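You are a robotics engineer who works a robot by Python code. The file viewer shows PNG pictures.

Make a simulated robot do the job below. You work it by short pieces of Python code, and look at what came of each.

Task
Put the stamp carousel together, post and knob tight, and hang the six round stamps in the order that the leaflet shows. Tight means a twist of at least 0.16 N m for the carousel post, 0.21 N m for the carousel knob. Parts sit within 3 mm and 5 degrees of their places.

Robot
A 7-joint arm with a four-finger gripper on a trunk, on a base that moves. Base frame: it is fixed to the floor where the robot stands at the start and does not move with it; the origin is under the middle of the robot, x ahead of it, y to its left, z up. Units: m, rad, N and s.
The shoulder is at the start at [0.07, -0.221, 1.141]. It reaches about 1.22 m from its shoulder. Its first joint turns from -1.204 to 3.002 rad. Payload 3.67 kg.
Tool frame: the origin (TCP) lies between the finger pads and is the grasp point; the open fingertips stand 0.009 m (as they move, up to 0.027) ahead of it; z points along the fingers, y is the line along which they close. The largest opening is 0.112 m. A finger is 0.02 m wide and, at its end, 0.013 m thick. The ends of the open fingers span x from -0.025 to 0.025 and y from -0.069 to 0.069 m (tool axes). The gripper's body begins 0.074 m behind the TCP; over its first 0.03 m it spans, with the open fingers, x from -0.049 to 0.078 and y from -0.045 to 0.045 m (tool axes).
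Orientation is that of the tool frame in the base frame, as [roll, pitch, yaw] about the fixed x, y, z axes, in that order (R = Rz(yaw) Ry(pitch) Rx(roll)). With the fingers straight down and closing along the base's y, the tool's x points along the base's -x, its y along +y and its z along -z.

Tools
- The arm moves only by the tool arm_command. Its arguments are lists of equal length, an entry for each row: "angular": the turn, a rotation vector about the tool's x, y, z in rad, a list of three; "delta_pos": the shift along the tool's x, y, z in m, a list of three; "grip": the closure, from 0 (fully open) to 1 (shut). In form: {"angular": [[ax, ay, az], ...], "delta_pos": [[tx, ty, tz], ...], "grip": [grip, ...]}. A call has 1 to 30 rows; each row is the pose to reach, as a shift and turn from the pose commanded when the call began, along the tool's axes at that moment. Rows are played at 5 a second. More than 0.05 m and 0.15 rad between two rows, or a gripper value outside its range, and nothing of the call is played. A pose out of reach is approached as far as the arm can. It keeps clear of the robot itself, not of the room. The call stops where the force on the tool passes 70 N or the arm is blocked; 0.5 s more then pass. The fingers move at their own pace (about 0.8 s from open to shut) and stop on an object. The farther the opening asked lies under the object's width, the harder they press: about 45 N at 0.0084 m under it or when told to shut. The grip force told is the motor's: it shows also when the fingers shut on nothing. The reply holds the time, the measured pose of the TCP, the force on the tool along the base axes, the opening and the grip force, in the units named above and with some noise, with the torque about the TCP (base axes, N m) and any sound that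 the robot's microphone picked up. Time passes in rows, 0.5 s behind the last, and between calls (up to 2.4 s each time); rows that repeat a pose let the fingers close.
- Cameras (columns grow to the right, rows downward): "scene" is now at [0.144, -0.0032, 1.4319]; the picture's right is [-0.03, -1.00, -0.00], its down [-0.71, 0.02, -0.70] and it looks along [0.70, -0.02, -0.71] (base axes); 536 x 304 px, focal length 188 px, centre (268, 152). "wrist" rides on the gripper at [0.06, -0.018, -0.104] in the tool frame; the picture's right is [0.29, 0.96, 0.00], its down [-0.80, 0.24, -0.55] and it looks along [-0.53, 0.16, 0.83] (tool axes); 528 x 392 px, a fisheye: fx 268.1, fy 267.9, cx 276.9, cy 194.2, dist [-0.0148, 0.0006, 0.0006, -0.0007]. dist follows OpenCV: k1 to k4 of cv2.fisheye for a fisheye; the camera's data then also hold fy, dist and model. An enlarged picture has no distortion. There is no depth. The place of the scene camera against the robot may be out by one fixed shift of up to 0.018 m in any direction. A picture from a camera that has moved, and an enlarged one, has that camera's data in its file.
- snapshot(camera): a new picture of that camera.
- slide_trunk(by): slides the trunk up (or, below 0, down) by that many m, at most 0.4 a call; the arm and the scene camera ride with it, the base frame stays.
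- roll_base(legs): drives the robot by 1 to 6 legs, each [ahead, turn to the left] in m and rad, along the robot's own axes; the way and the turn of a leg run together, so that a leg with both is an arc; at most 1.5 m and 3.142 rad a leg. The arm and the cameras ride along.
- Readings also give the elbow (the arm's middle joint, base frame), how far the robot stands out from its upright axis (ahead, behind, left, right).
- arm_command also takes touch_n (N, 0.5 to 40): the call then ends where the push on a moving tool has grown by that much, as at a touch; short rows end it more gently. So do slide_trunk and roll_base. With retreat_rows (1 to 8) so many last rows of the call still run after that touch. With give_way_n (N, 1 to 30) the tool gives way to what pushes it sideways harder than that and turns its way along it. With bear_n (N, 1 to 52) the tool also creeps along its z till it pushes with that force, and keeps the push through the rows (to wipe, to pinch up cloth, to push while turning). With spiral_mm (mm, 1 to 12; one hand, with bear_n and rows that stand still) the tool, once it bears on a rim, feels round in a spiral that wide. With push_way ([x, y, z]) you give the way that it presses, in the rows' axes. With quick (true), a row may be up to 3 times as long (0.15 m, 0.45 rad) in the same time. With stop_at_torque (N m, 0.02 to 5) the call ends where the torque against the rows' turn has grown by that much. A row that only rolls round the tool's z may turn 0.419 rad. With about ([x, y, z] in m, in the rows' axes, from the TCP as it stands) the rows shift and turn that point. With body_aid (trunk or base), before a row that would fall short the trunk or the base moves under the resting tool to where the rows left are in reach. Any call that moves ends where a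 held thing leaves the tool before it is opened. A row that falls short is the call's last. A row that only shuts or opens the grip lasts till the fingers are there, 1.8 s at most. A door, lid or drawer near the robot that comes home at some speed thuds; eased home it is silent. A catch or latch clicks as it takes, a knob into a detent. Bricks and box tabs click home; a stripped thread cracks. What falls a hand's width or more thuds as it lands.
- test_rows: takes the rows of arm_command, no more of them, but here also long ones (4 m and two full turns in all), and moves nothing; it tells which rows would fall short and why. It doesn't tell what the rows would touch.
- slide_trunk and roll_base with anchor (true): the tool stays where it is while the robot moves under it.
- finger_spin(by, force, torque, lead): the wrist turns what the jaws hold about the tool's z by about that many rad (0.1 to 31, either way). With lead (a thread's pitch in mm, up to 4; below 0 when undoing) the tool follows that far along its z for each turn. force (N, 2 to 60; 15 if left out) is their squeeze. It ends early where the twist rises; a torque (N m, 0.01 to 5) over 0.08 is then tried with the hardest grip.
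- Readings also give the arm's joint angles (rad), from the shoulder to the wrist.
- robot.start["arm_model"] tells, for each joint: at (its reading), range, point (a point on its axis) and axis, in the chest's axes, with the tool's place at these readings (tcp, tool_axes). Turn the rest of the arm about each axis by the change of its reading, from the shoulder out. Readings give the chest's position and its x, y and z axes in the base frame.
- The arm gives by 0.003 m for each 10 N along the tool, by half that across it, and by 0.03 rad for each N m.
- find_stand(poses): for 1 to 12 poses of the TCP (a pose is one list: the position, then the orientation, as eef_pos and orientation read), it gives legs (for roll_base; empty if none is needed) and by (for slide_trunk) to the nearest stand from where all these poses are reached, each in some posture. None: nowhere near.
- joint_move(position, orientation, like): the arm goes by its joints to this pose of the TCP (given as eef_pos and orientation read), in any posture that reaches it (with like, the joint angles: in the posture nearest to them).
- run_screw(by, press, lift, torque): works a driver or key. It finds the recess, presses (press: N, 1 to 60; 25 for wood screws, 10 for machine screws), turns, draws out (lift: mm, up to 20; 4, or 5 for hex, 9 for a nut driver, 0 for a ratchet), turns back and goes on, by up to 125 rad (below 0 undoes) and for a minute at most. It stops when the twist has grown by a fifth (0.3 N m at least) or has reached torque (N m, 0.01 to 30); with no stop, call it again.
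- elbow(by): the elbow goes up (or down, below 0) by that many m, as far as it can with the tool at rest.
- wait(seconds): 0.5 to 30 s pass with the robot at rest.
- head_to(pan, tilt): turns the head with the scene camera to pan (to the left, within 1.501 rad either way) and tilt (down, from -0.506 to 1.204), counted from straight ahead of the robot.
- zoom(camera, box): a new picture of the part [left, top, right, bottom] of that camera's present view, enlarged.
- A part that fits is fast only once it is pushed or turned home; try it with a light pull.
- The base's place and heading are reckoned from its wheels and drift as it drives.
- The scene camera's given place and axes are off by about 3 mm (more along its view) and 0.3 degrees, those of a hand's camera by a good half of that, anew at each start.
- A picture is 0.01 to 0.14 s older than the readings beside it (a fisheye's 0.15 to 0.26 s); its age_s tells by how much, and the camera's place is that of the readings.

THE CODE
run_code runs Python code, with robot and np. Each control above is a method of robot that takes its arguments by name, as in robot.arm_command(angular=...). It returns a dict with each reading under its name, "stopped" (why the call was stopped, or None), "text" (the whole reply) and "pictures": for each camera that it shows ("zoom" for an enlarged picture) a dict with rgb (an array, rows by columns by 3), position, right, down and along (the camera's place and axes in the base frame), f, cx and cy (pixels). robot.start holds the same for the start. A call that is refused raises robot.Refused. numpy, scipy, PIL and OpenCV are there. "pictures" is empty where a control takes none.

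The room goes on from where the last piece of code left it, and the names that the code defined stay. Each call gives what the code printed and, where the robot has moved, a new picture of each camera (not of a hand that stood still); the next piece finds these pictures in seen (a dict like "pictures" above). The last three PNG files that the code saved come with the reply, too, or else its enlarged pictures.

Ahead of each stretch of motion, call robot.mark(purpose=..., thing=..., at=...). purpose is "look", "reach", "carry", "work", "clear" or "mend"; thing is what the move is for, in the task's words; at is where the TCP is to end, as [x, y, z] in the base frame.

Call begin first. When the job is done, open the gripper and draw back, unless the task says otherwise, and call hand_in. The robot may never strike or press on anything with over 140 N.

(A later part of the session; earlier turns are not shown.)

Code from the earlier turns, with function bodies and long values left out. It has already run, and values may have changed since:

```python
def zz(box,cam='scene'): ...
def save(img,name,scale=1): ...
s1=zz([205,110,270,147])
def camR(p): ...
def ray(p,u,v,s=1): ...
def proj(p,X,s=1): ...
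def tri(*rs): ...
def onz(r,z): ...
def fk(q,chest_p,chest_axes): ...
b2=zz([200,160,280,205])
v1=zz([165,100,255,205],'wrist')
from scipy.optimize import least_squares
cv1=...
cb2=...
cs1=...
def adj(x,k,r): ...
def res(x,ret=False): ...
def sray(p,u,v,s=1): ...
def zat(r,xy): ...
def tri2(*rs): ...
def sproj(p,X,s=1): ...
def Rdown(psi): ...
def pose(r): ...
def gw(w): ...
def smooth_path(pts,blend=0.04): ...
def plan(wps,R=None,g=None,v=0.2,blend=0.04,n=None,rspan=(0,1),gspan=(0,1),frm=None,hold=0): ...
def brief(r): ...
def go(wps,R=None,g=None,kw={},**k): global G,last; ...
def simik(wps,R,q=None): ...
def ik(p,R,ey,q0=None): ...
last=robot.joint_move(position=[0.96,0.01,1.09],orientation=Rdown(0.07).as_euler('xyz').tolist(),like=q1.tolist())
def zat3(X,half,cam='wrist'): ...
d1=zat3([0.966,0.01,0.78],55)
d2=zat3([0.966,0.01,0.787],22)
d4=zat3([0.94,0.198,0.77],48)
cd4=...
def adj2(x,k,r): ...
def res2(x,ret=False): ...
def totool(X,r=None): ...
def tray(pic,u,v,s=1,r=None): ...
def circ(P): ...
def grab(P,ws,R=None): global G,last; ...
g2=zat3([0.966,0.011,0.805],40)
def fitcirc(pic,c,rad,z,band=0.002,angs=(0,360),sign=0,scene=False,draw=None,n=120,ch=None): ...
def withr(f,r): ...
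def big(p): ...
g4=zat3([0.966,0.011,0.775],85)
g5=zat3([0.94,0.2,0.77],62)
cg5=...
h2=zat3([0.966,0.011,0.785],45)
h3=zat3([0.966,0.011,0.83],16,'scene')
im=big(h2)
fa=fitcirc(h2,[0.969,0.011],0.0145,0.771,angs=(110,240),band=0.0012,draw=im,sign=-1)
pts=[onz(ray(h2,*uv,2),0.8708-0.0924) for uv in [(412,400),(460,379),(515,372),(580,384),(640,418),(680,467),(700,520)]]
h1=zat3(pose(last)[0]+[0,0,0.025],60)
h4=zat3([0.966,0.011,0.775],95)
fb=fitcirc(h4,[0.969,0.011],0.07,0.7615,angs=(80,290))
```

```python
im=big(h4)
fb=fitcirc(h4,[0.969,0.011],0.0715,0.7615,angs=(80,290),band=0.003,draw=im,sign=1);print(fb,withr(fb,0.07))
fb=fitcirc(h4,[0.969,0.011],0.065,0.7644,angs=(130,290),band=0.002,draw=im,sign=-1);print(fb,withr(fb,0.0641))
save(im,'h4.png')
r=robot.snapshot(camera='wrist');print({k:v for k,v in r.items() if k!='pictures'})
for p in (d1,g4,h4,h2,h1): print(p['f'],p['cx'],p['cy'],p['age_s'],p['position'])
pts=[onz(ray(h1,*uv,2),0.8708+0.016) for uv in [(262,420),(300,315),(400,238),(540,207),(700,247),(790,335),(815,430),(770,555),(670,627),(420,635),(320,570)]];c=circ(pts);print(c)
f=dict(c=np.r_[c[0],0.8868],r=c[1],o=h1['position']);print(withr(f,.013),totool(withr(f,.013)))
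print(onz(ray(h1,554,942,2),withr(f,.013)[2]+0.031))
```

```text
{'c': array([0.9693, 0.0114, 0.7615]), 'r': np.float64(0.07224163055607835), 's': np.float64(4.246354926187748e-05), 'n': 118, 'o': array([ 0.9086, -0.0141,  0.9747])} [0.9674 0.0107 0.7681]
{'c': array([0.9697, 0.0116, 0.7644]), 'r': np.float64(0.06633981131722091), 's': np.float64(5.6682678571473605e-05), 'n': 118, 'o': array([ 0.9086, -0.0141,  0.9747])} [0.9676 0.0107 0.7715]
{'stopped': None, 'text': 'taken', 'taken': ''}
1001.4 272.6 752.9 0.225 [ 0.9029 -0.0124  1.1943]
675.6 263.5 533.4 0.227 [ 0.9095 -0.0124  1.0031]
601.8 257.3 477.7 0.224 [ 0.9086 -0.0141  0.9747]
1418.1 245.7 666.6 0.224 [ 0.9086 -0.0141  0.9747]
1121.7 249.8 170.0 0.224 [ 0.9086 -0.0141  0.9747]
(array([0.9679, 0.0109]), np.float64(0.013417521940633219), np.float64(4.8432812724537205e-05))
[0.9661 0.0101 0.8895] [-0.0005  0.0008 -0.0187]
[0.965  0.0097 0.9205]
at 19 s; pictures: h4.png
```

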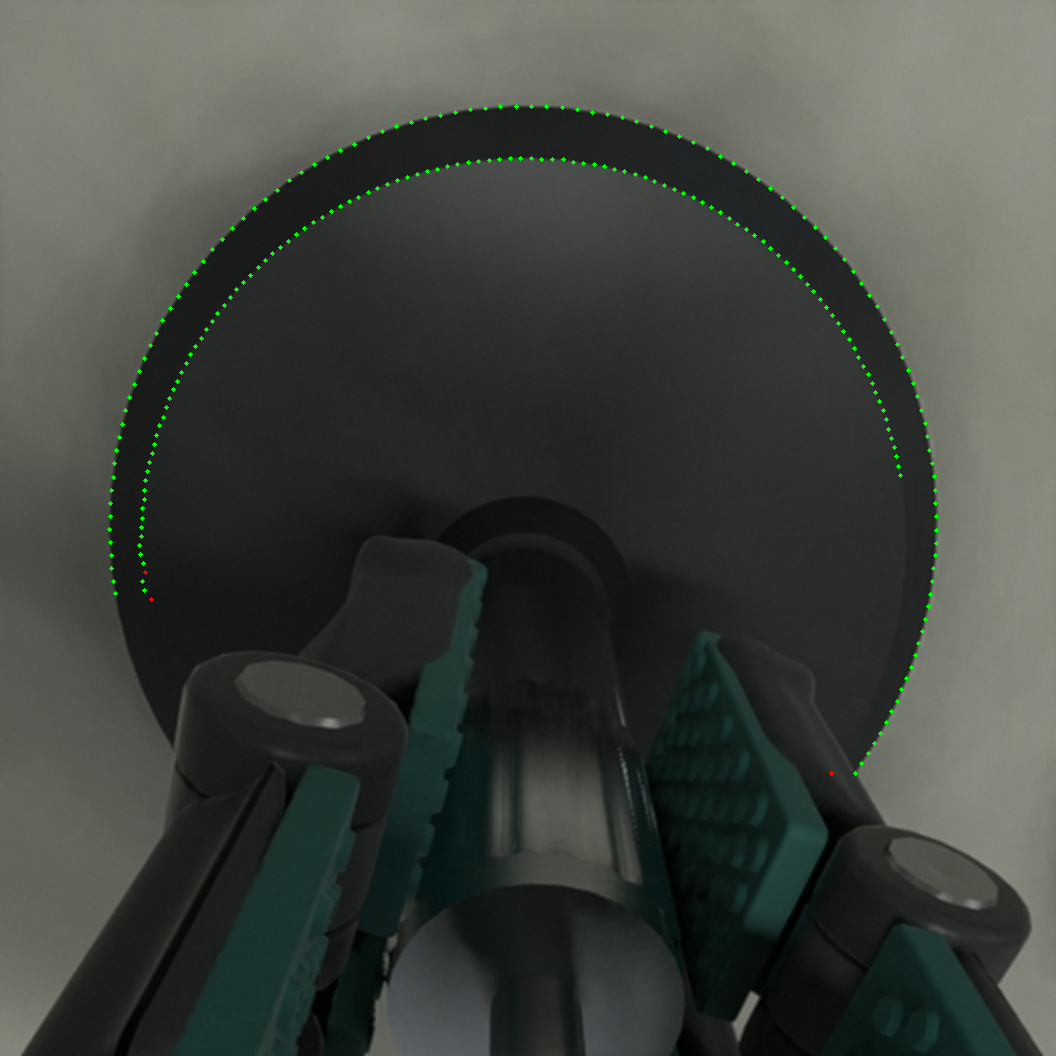

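```python
robot.mark(purpose='work',thing='carousel post',at=[0.9655,0.0095,0.867])
pC=last
last=robot.finger_spin(by=6.28,force=20,torque=0.27,lead=1.25);print(last['text'])
i3=zat3([0.966,0.011,0.83],16,'scene');save(i3['rgb'],'i3.png',2.5)
i2=zat3([0.966,0.010,0.785],45);save(np.clip(big(i2).astype(float)*2-20,0,255).astype(np.uint8),'i2.png')
i1=zat3(pose(last)[0]+[0,0,0.025],60);save(i1['rgb'],'i1.png',2)
```

```text
time_s: 32.2
eef_pos: [0.9651, 0.0097, 0.8703]
orientation: [3.137, -0.009, 0.08]
wrist_force: [0.2, 0.1, 0.7]
mean force: [0.72, -0.05, -0.55]
wrist_torque: [0.0, -0.01, -0.01]
grip_width: 0.0367
grasp_force: 0.1
joint angles: [1.941, 0.127, 0.604, 1.73, 1.951, 0.665, 1.148]
elbow: [0.8264, -0.2664, 1.4599]
trunk travel left (down, up): [-0.749, 0.091]
robot x, y, heading: [0.2628, -0.0001, 0.002]
stands out: [0.789, 0.28, 0.3, 0.348]
chest position: [0.2618, 0.0007, 1.3013]
chest axes: [[1.0, 0.002, -0.0002], [-0.002, 1.0, 0.0006], [0.0002, -0.0006, 1.0]]
head pan, tilt: [-0.033, 0.791]
fingers rolled: 6.283
strokes: 3
at 32 s; pictures: scene, wrist, i3.png, i2.png, i1.png
```

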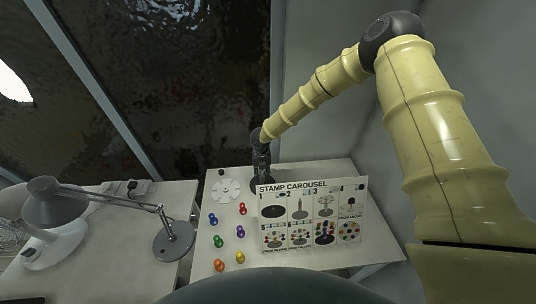

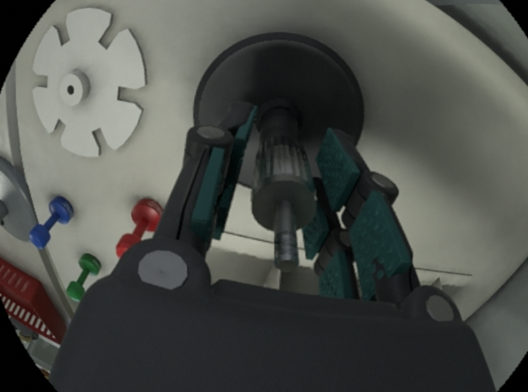

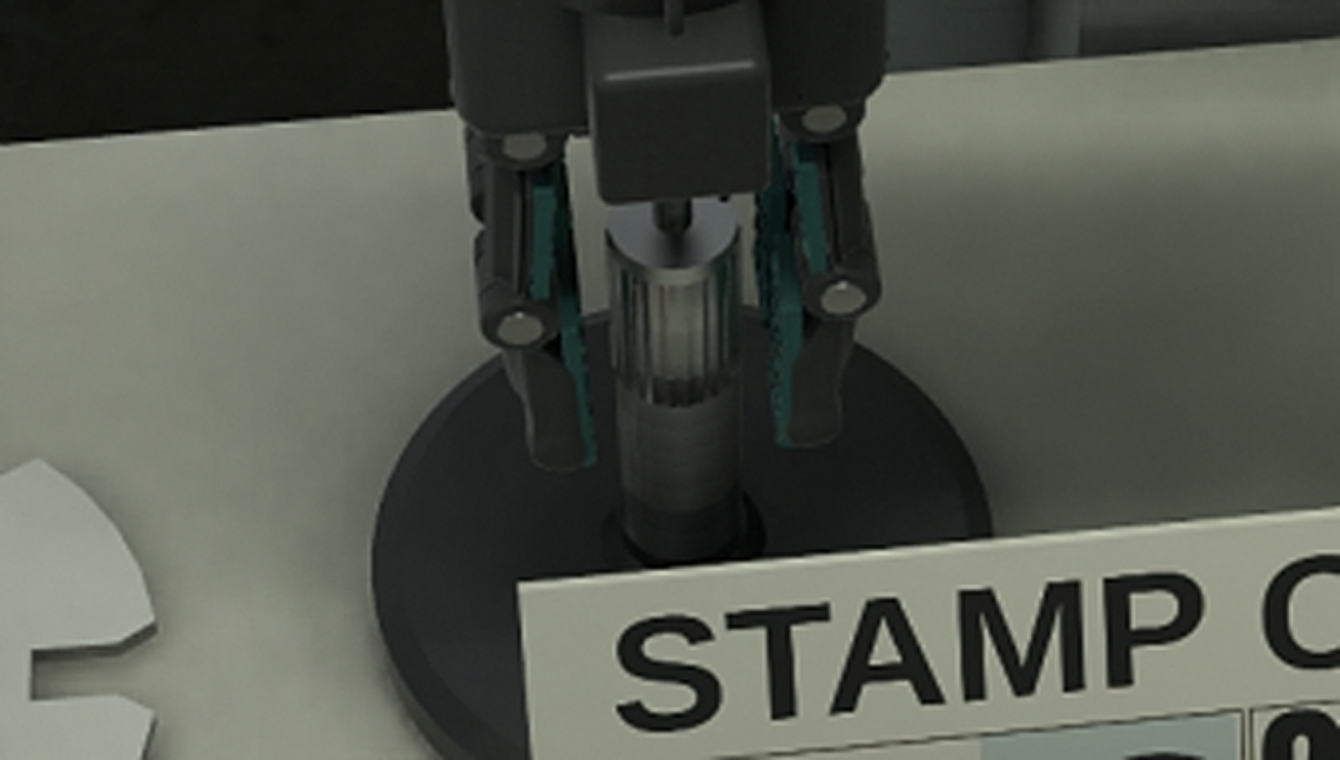

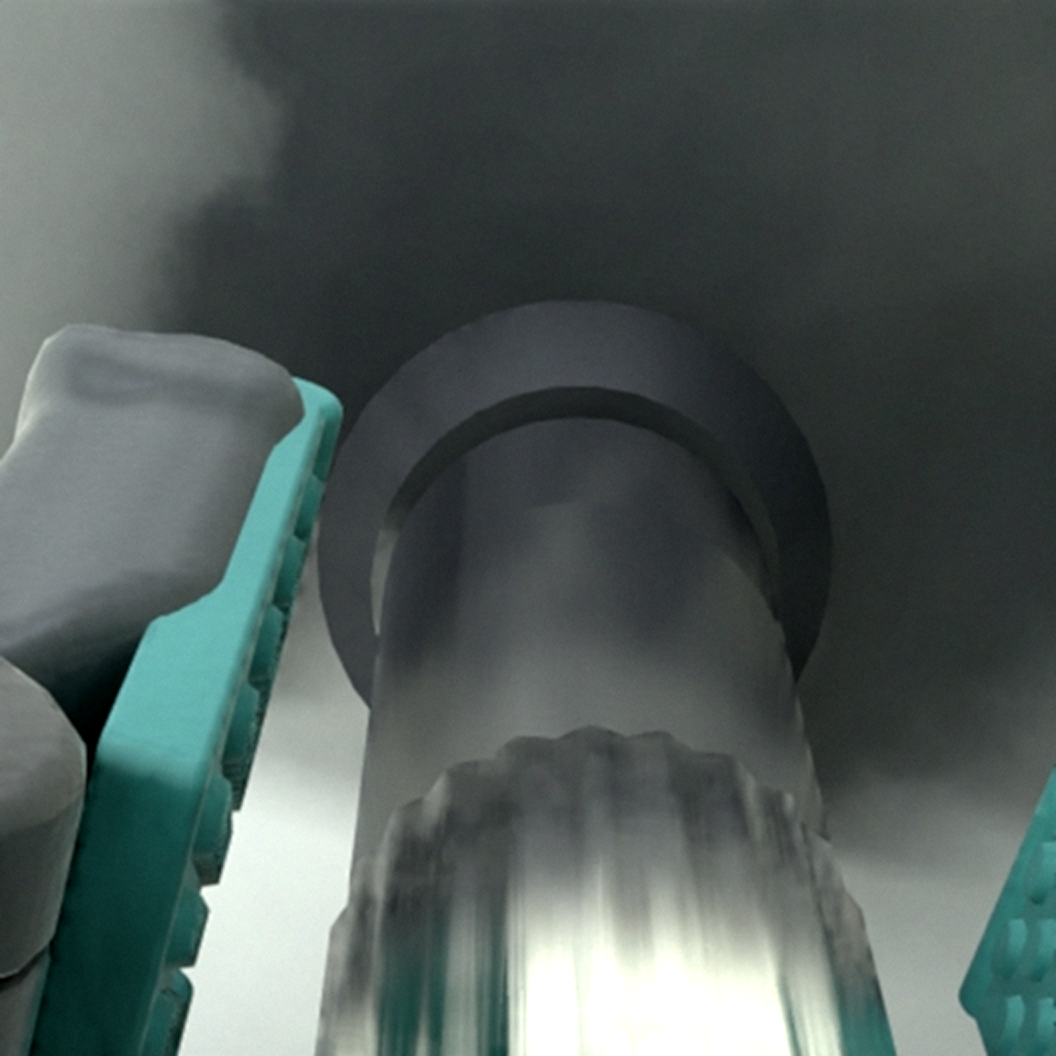

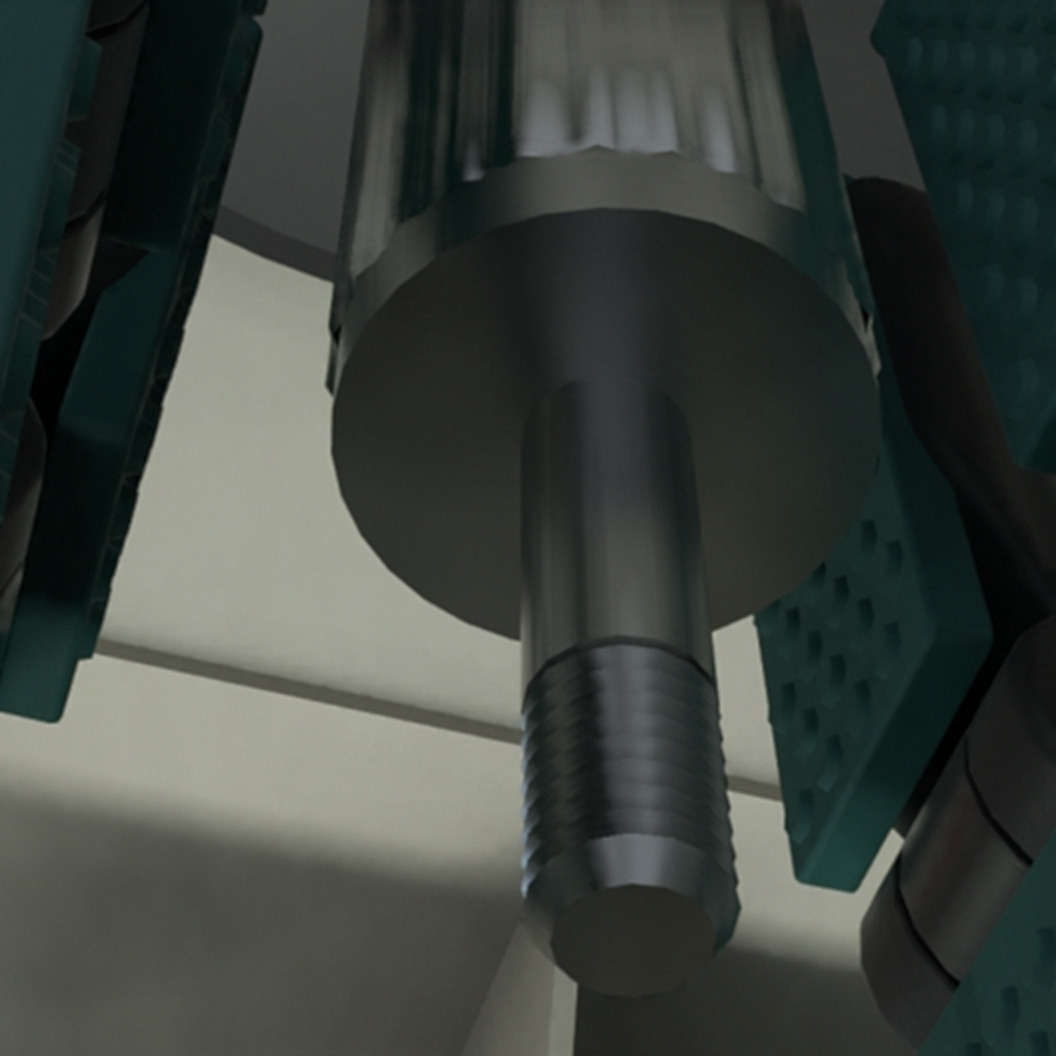

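```python
pD=last
i4=zat3([0.966,0.011,0.775],95)
i5=zat3([0.941,0.198,0.77],70)
last=robot.finger_spin(by=12.5,force=20,torque=0.27,lead=1.25);print(last['text'])
j2=zat3([0.966,0.010,0.785],45);save(np.clip(big(j2).astype(float)*2-20,0,255).astype(np.uint8),'j2.png')
j3=zat3([0.966,0.011,0.83],16,'scene');save(j3['rgb'],'j3.png',2.5)
```

```text
time_s: 62.9
eef_pos: [0.9647, 0.0095, 0.8665]
orientation: [3.125, -0.001, 0.139]
wrist_force: [-0.3, 0.0, -0.5]
mean force: [-0.09, -0.34, -0.13]
wrist_torque: [-0.02, 0.03, 0.03]
grip_width: 0.0367
grasp_force: 0.1
joint angles: [1.861, 0.218, 0.73, 1.724, 1.805, 0.799, 1.152]
elbow: [0.8308, -0.308, 1.4233]
trunk travel left (down, up): [-0.749, 0.091]
robot x, y, heading: [0.2628, -0.0001, 0.002]
stands out: [0.788, 0.28, 0.3, 0.396]
chest position: [0.2618, 0.0013, 1.301]
chest axes: [[1.0, 0.002, -0.0002], [-0.002, 1.0, 0.0], [0.0002, 0.0, 1.0]]
head pan, tilt: [-0.033, 0.791]
fingers rolled: 12.497
strokes: 6
at 63 s; pictures: scene, wrist, j2.png, j3.png
```

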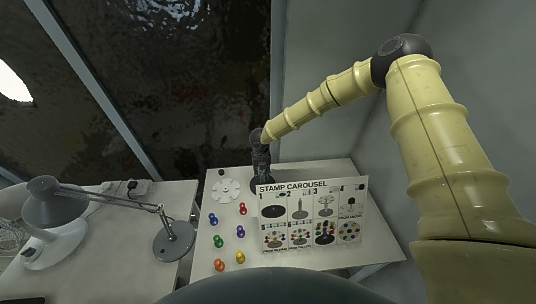

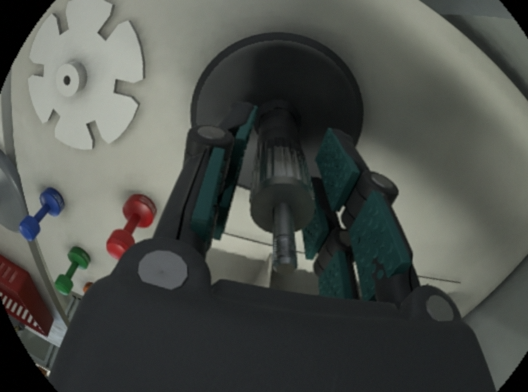

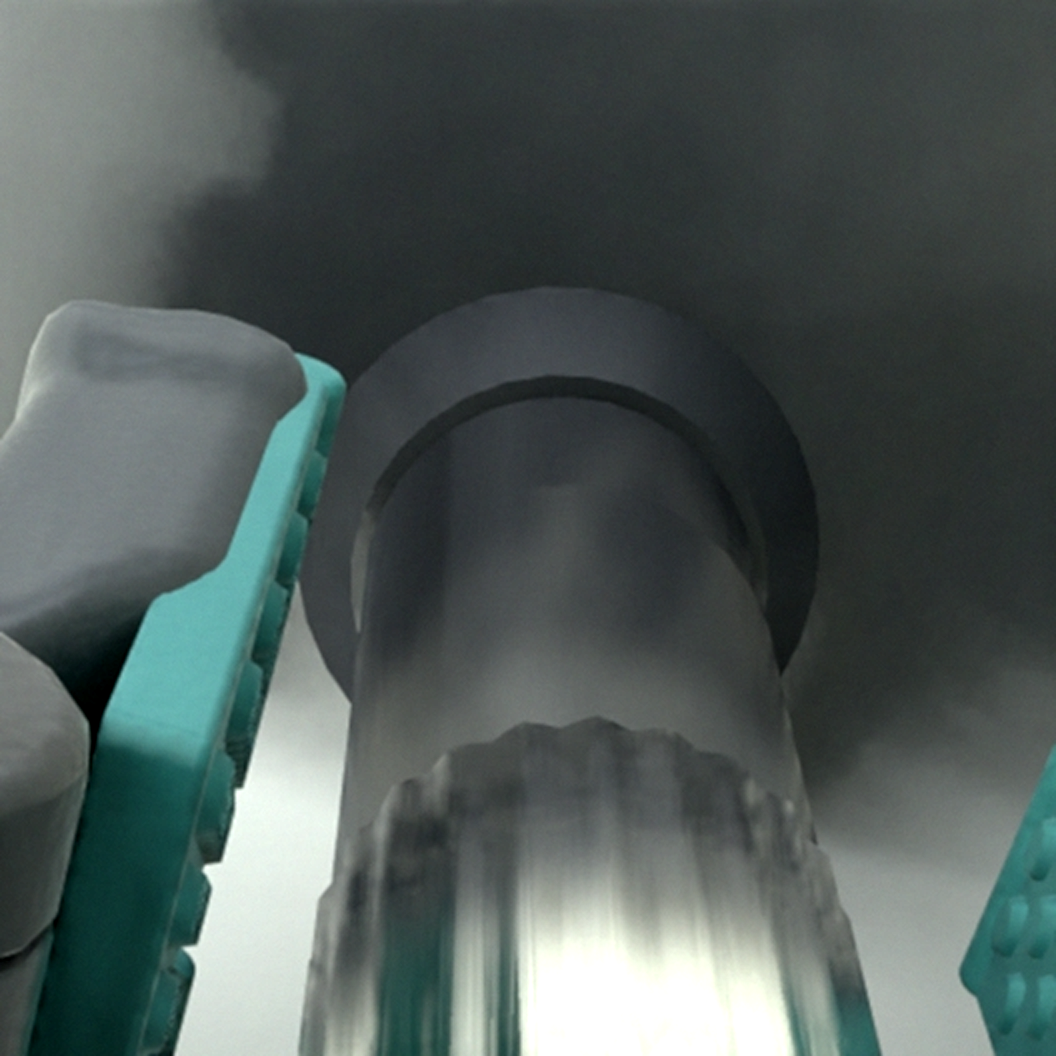

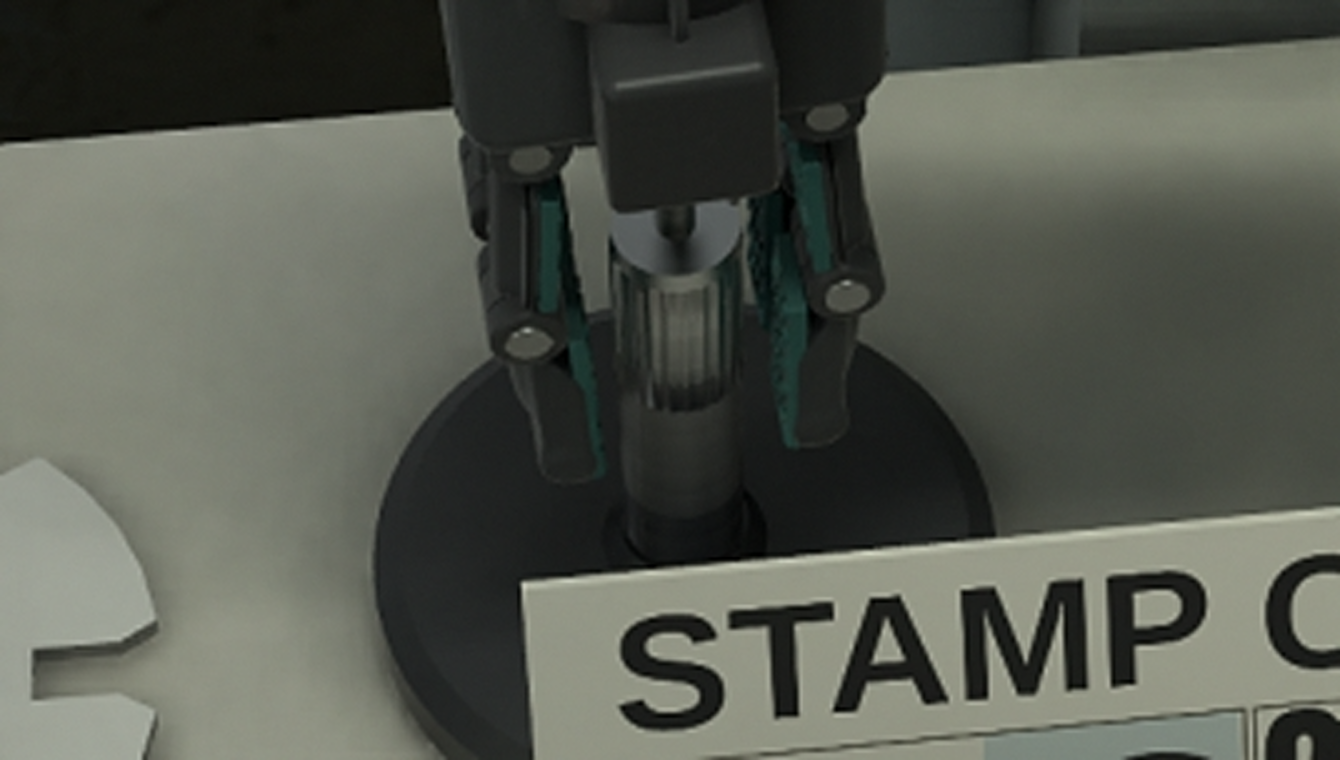

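```python
last=robot.finger_spin(by=10.4,force=20,torque=0.27,lead=1.25);print(last['text'])
k2=zat3([0.966,0.010,0.785],45);save(np.clip(big(k2).astype(float)*2-20,0,255).astype(np.uint8),'k2.png')
k3=zat3([0.966,0.011,0.83],16,'scene');save(k3['rgb'],'k3.png',2.5)
```

```text
time_s: 84.9
eef_pos: [0.9648, 0.0092, 0.8642]
orientation: [3.135, 0.019, 1.34]
wrist_force: [-0.3, -0.3, -1.0]
mean force: [-0.53, 0.16, -0.11]
wrist_torque: [0.03, 0.04, -0.02]
grip_width: 0.0358
grasp_force: 0.1
joint angles: [1.799, 0.272, 0.817, 1.719, 1.726, 0.885, -0.033]
elbow: [0.8313, -0.3309, 1.393]
trunk travel left (down, up): [-0.749, 0.091]
robot x, y, heading: [0.2628, -0.0001, 0.002]
stands out: [0.761, 0.28, 0.3, 0.425]
chest position: [0.2619, 0.001, 1.301]
chest axes: [[1.0, 0.0019, -0.0002], [-0.0019, 1.0, 0.0003], [0.0002, -0.0003, 1.0]]
head pan, tilt: [-0.033, 0.791]
fingers rolled: 6.074
strokes: 5
stopped: the twist at the wrist rose to the torque asked for
at 85 s; pictures: scene, wrist, k2.png, k3.png
```

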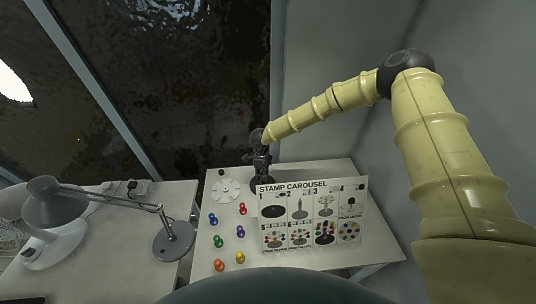

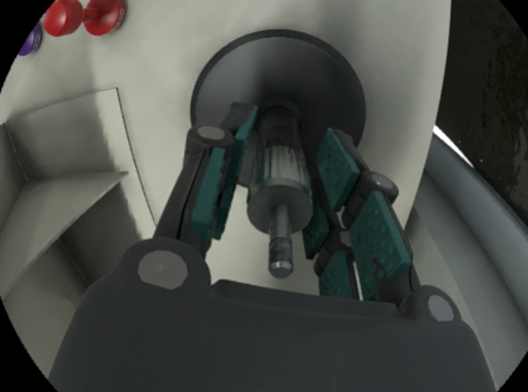

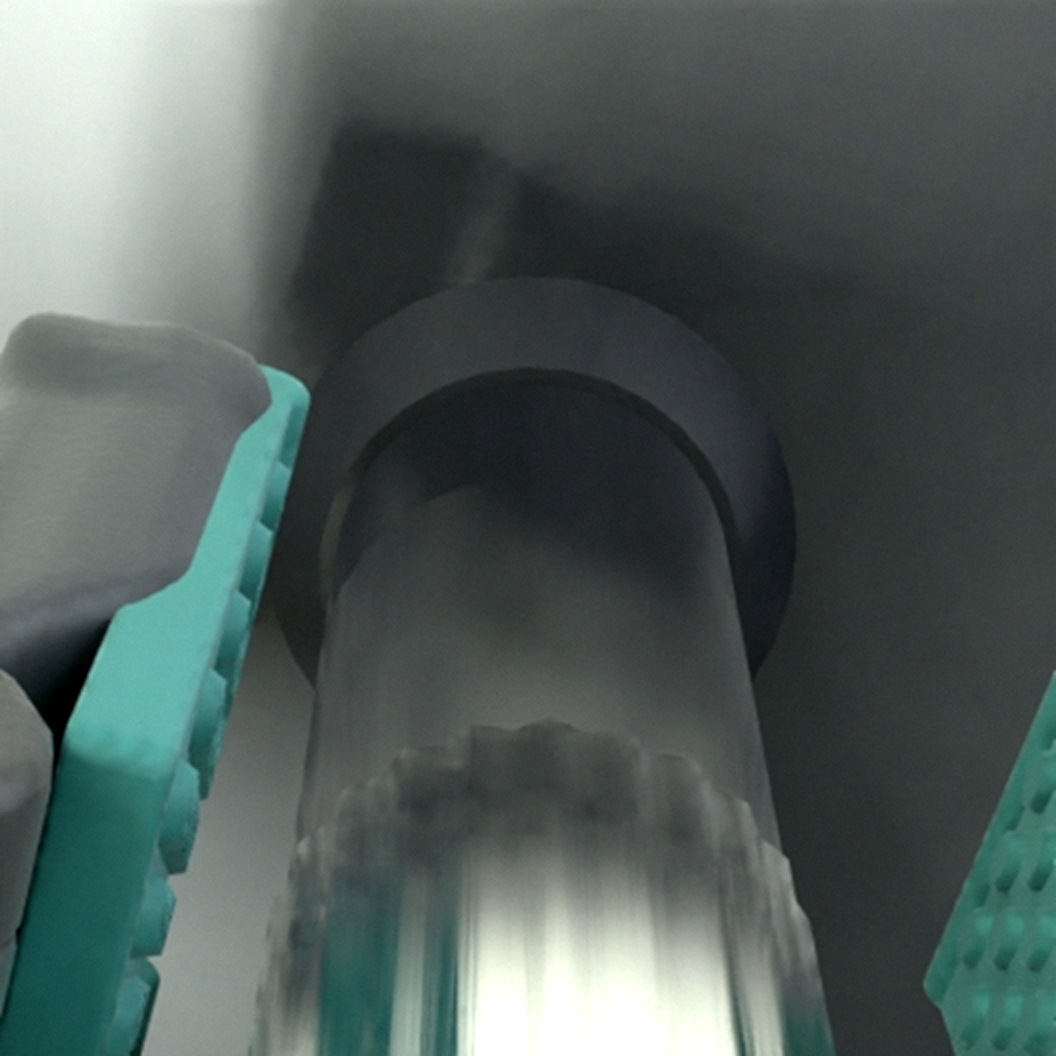

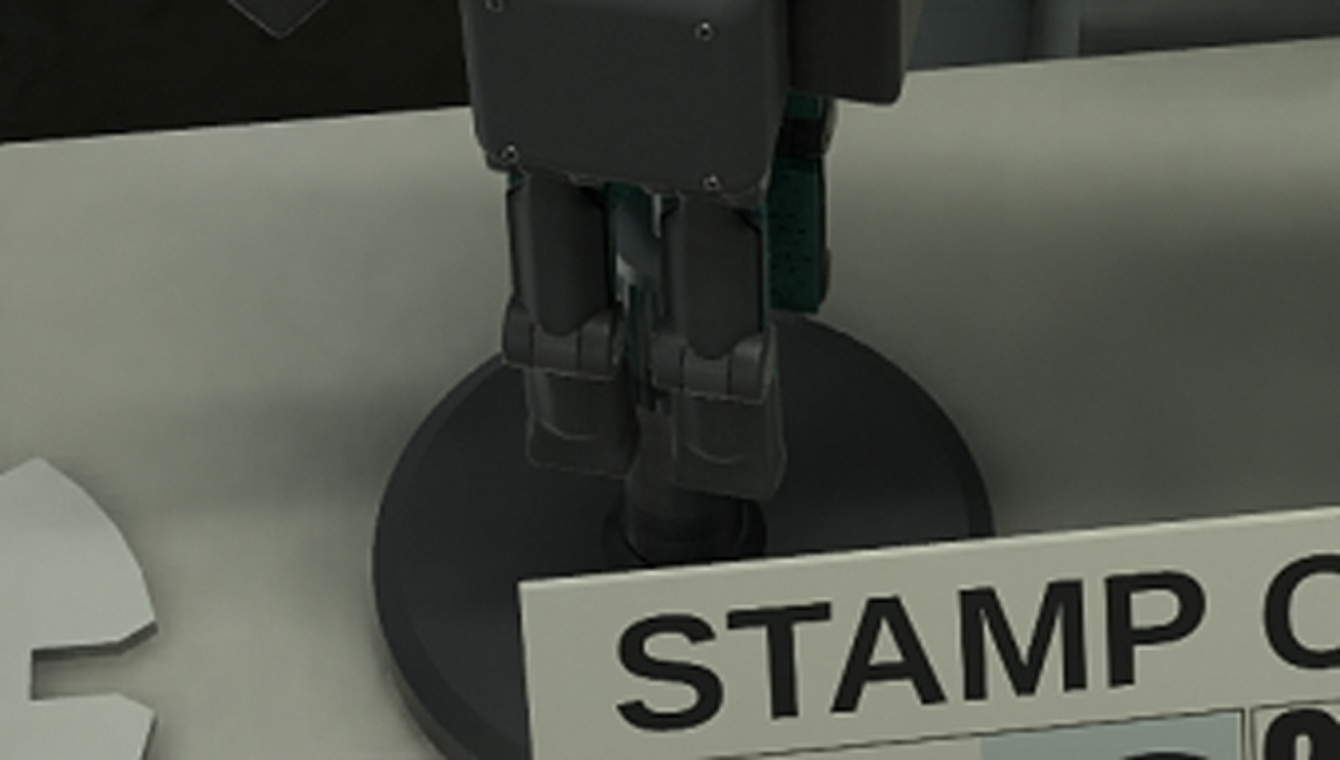

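```python
pE=last
k4=zat3([0.966,0.011,0.775],98); k1=zat3(pose(last)[0]+[0,0,0.028],64)
for pic,r in ((h4,pC),(i4,pD),(k4,pE)):
    R=pose(r)[1];x=R.apply([-1,0,0]);psi=np.degrees(np.arctan2(x[1],x[0]))
    f=fitcirc(pic,[0.9655,0.0098],0.068,0.774,angs=(80+psi,280+psi),band=0.004,sign=1);print(round(psi),f['n'],withr(f,0.068),totool(withr(f,0.068),r))
pts=[onz(ray(i1,*uv,2),0.888) for uv in [(332,425),(368,320),(470,240),(610,209),(770,250),(850,320),(881,420),(835,550),(735,625),(495,633),(390,570)]];c=circ(pts)
f=dict(c=np.r_[c[0],0.888],r=c[1],o=i1['position']);print(c,withr(f,.013),onz(ray(i1,633,940,2),withr(f,.013)[2]+0.030))
save(k1['rgb'],'k1.png',2);save(i5['rgb'],'i5.png',2)
```

```text
4 120 [0.9658 0.0099 0.774 ] [-0.0007  0.0005  0.0968]
-175 117 [0.9652 0.0063 0.7736] [-0.0011  0.003   0.0967]
-103 117 [0.9663 0.0086 0.7744] [0.0014 0.001  0.0898]
(array([0.9652, 0.0061]), np.float64(0.012972140142895052), np.float64(5.4567490314288175e-05)) [0.9651 0.006  0.8878] [0.9651 0.006  0.9178]
at 85 s; pictures: k1.png, i5.png
```

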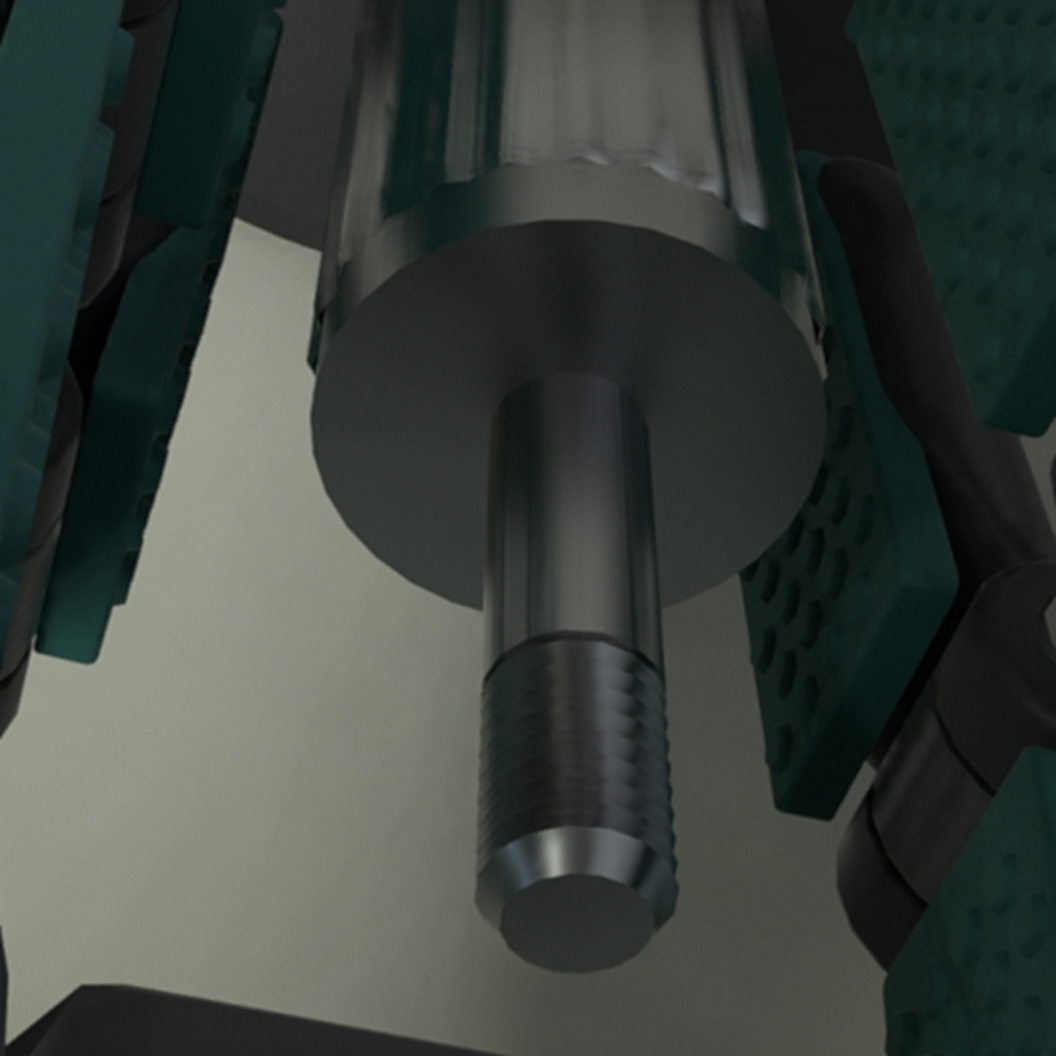

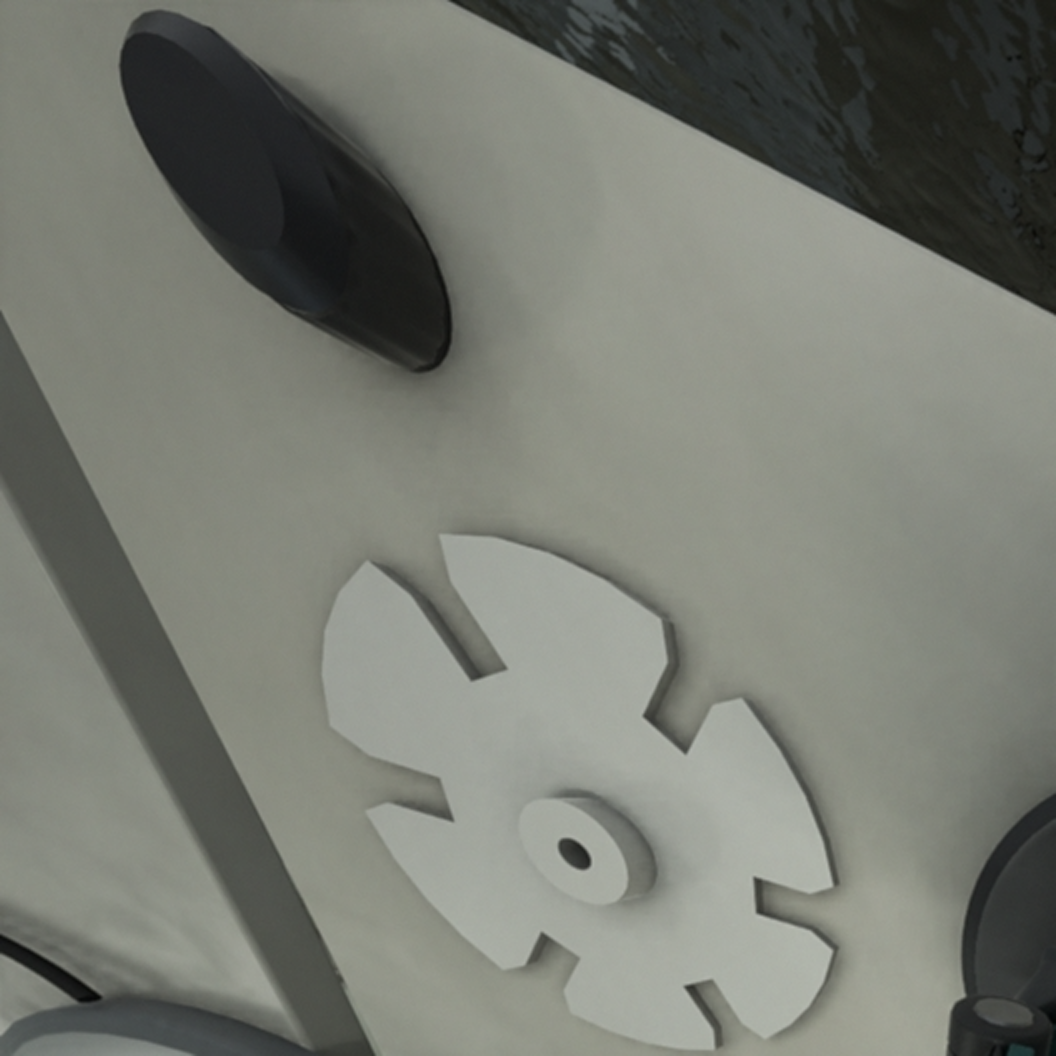

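```python
pts=[onz(ray(k1,*uv,2),0.884) for uv in [(311,415),(340,320),(440,247),(580,220),(720,252),(800,325),(826,410),(785,520),(690,593),(455,600),(365,540)]];c=circ(pts)
f=dict(c=np.r_[c[0],0.884],r=c[1],o=k1['position']);print(c,withr(f,.013),onz(ray(k1,577,922,2),withr(f,.013)[2]+0.030))
HE=np.array([0.0004,-0.0014,0.0])
def wz(X,half):
    p=dict(zat3(X,half));p['position']=p['position']+pose(last)[1].apply(HE);return p
def settle():
    global last
    last=robot.wait(seconds=0.5);brief(last)
G=gw(0.036)
robot.mark(purpose='reach',thing='carousel wheel',at=[0.941,0.197,0.794])
go([[0.9648,0.009,0.975],[0.945,0.17,0.93],[0.941,0.197,0.83]],Rdown(-0.98),g=gw(0.052),v=0.2,blend=[0.025,0.06],rspan=(0.25,0.9),gspan=(0,0.3))
settle()
m1=wz([0.941,0.197,0.77],130);save(m1['rgb'],'m1.png',2)
m2=wz([0.941,0.197,0.775],40);save(m2['rgb'],'m2.png',2)
```

```text
(array([0.9665, 0.0077]), np.float64(0.013021182552370798), np.float64(0.0001296386591576806)) [0.9665 0.0078 0.8841] [0.9666 0.0072 0.9141]
t 87.7 p [0.9414 0.1957 0.8295] tilt [-0.0046 -0.0031] psi -0.977 F [-0.2, -0.8, -0.5] T [0.01, -0.01, 0.02] w 0.0517 gf 0.2 
   elbow [0.8489, -0.191, 1.3207] q [1.649, 0.003, 0.951, 1.501, 1.721, 0.967, -0.738] chest z 1.301  
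    {"joints allow a turn about the tool's z of": [4.014, -2.269]}
t 88.3 p [0.9414 0.1957 0.83  ] tilt [-0.0046 -0.0031] psi -0.979 F [-0.1, 0.4, 0.8] T [0.01, 0.01, 0.01] w 0.0517 gf 0.0 
   elbow [0.8489, -0.191, 1.3207] q [1.651, 0.003, 0.951, 1.503, 1.721, 0.967, -0.737] chest z 1.301  
    {'mean force': [0.4, 0.17, 0.34]}
at 88 s; pictures: scene, wrist, m1.png, m2.png
```

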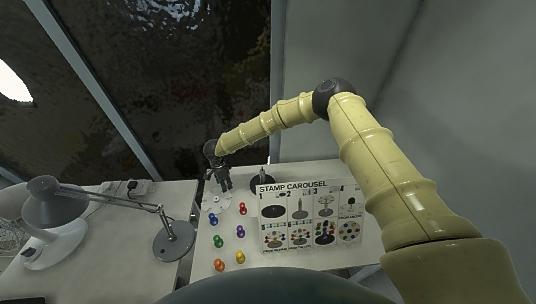

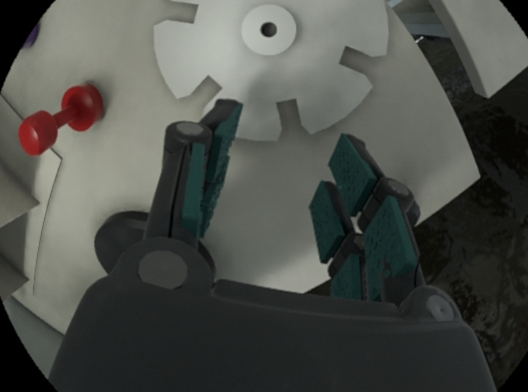

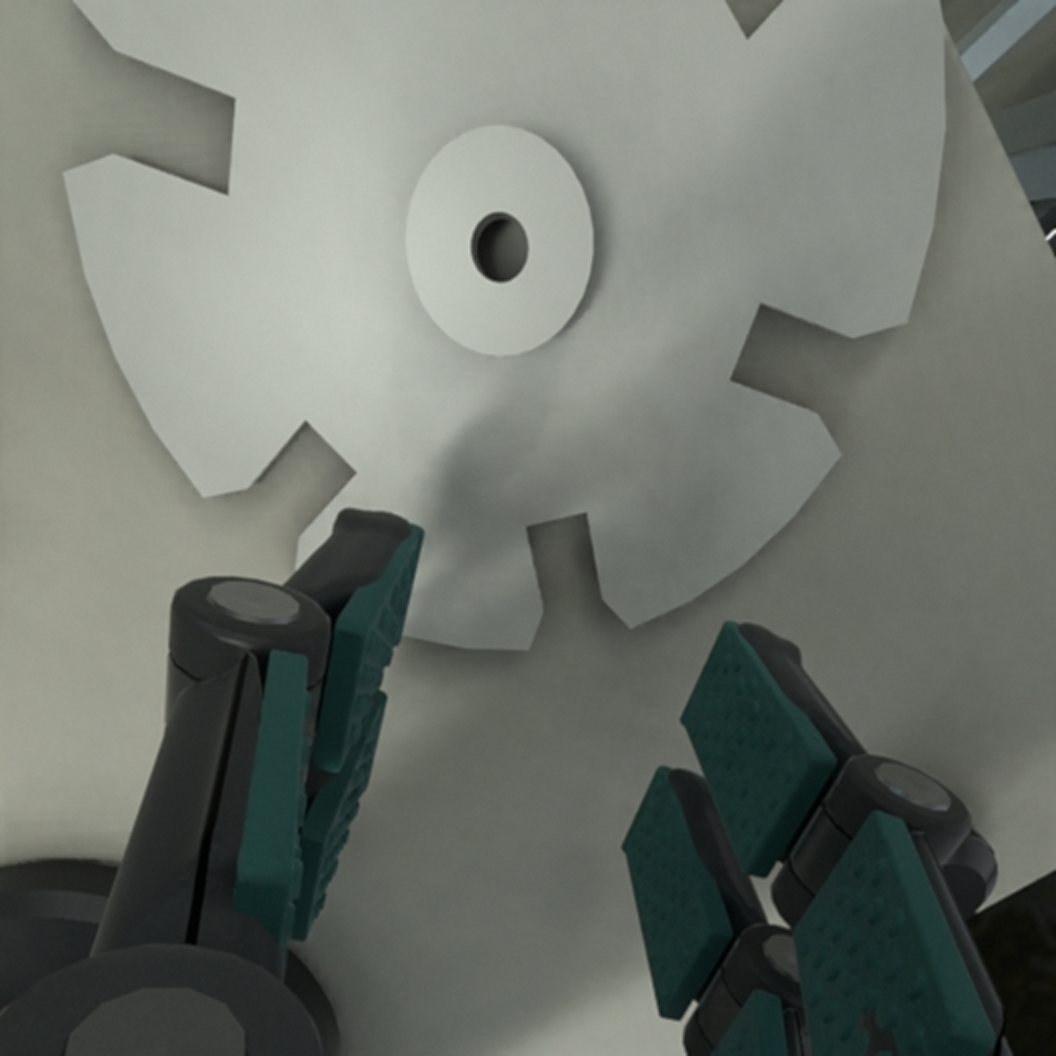

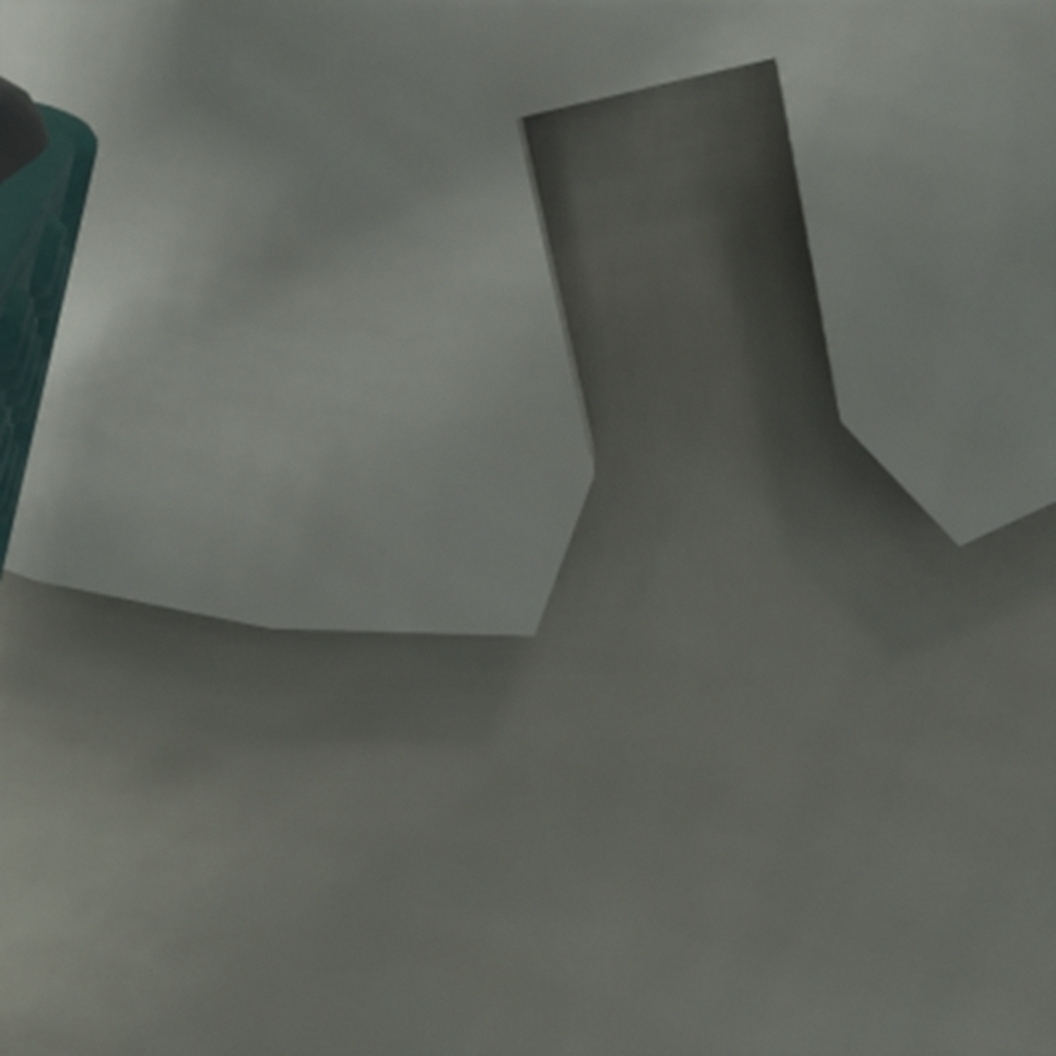

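```python
pF=last
cm1=[(236,99),(229,195),(306,421),(357,472),(526,526),(587,512),(761,303),(730,380),(748,39)]
for z in (0.758,0.761,0.764): print(z,circ([onz(ray(m1,*uv,2),z) for uv in cm1]))
print(onz(ray(m1,500,247,2),0.776))
n1=zz([185,160,285,280]);save(n1['rgb'],'n1.png',2.5)
n2=zz([190,165,270,225]);save(n2['rgb'],'n2.png',2.5)
save(np.hstack([pE['pictures']['scene']['rgb'][150:290,180:290] if pE['pictures'] else seen['scene']['rgb'][150:290,180:290],seen['scene']['rgb'][150:290,180:290]]),'cmp.png',5)
print(last['text'])
```

```text
0.758 (array([0.8856, 0.2347]), np.float64(0.048916798444312654), np.float64(6.574046496681964e-05))
0.761 (array([0.8857, 0.2348]), np.float64(0.04807874114210901), np.float64(6.4614179550183e-05))
0.764 (array([0.8858, 0.2348]), np.float64(0.04724068383990663), np.float64(6.348789413355026e-05))
[0.8857 0.2348 0.776 ]
time_s: 88.3
eef_pos: [0.9414, 0.1957, 0.83]
orientation: [-3.136, 0.0, 2.163]
wrist_force: [-0.1, 0.4, 0.8]
mean force: [0.4, 0.17, 0.34]
wrist_torque: [0.01, 0.01, 0.01]
grip_width: 0.0517
grasp_force: 0.0
joint angles: [1.651, 0.003, 0.951, 1.503, 1.721, 0.967, -0.737]
elbow: [0.8489, -0.191, 1.3207]
trunk travel left (down, up): [-0.749, 0.091]
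robot x, y, heading: [0.2628, -0.0001, 0.002]
stands out: [0.734, 0.28, 0.3, 0.303]
chest position: [0.2618, 0.0013, 1.301]
chest axes: [[1.0, 0.002, -0.0002], [-0.002, 1.0, 0.0001], [0.0002, -0.0001, 1.0]]
head pan, tilt: [-0.033, 0.791]
at 88 s; pictures: n1.png, n2.png, cmp.png
```

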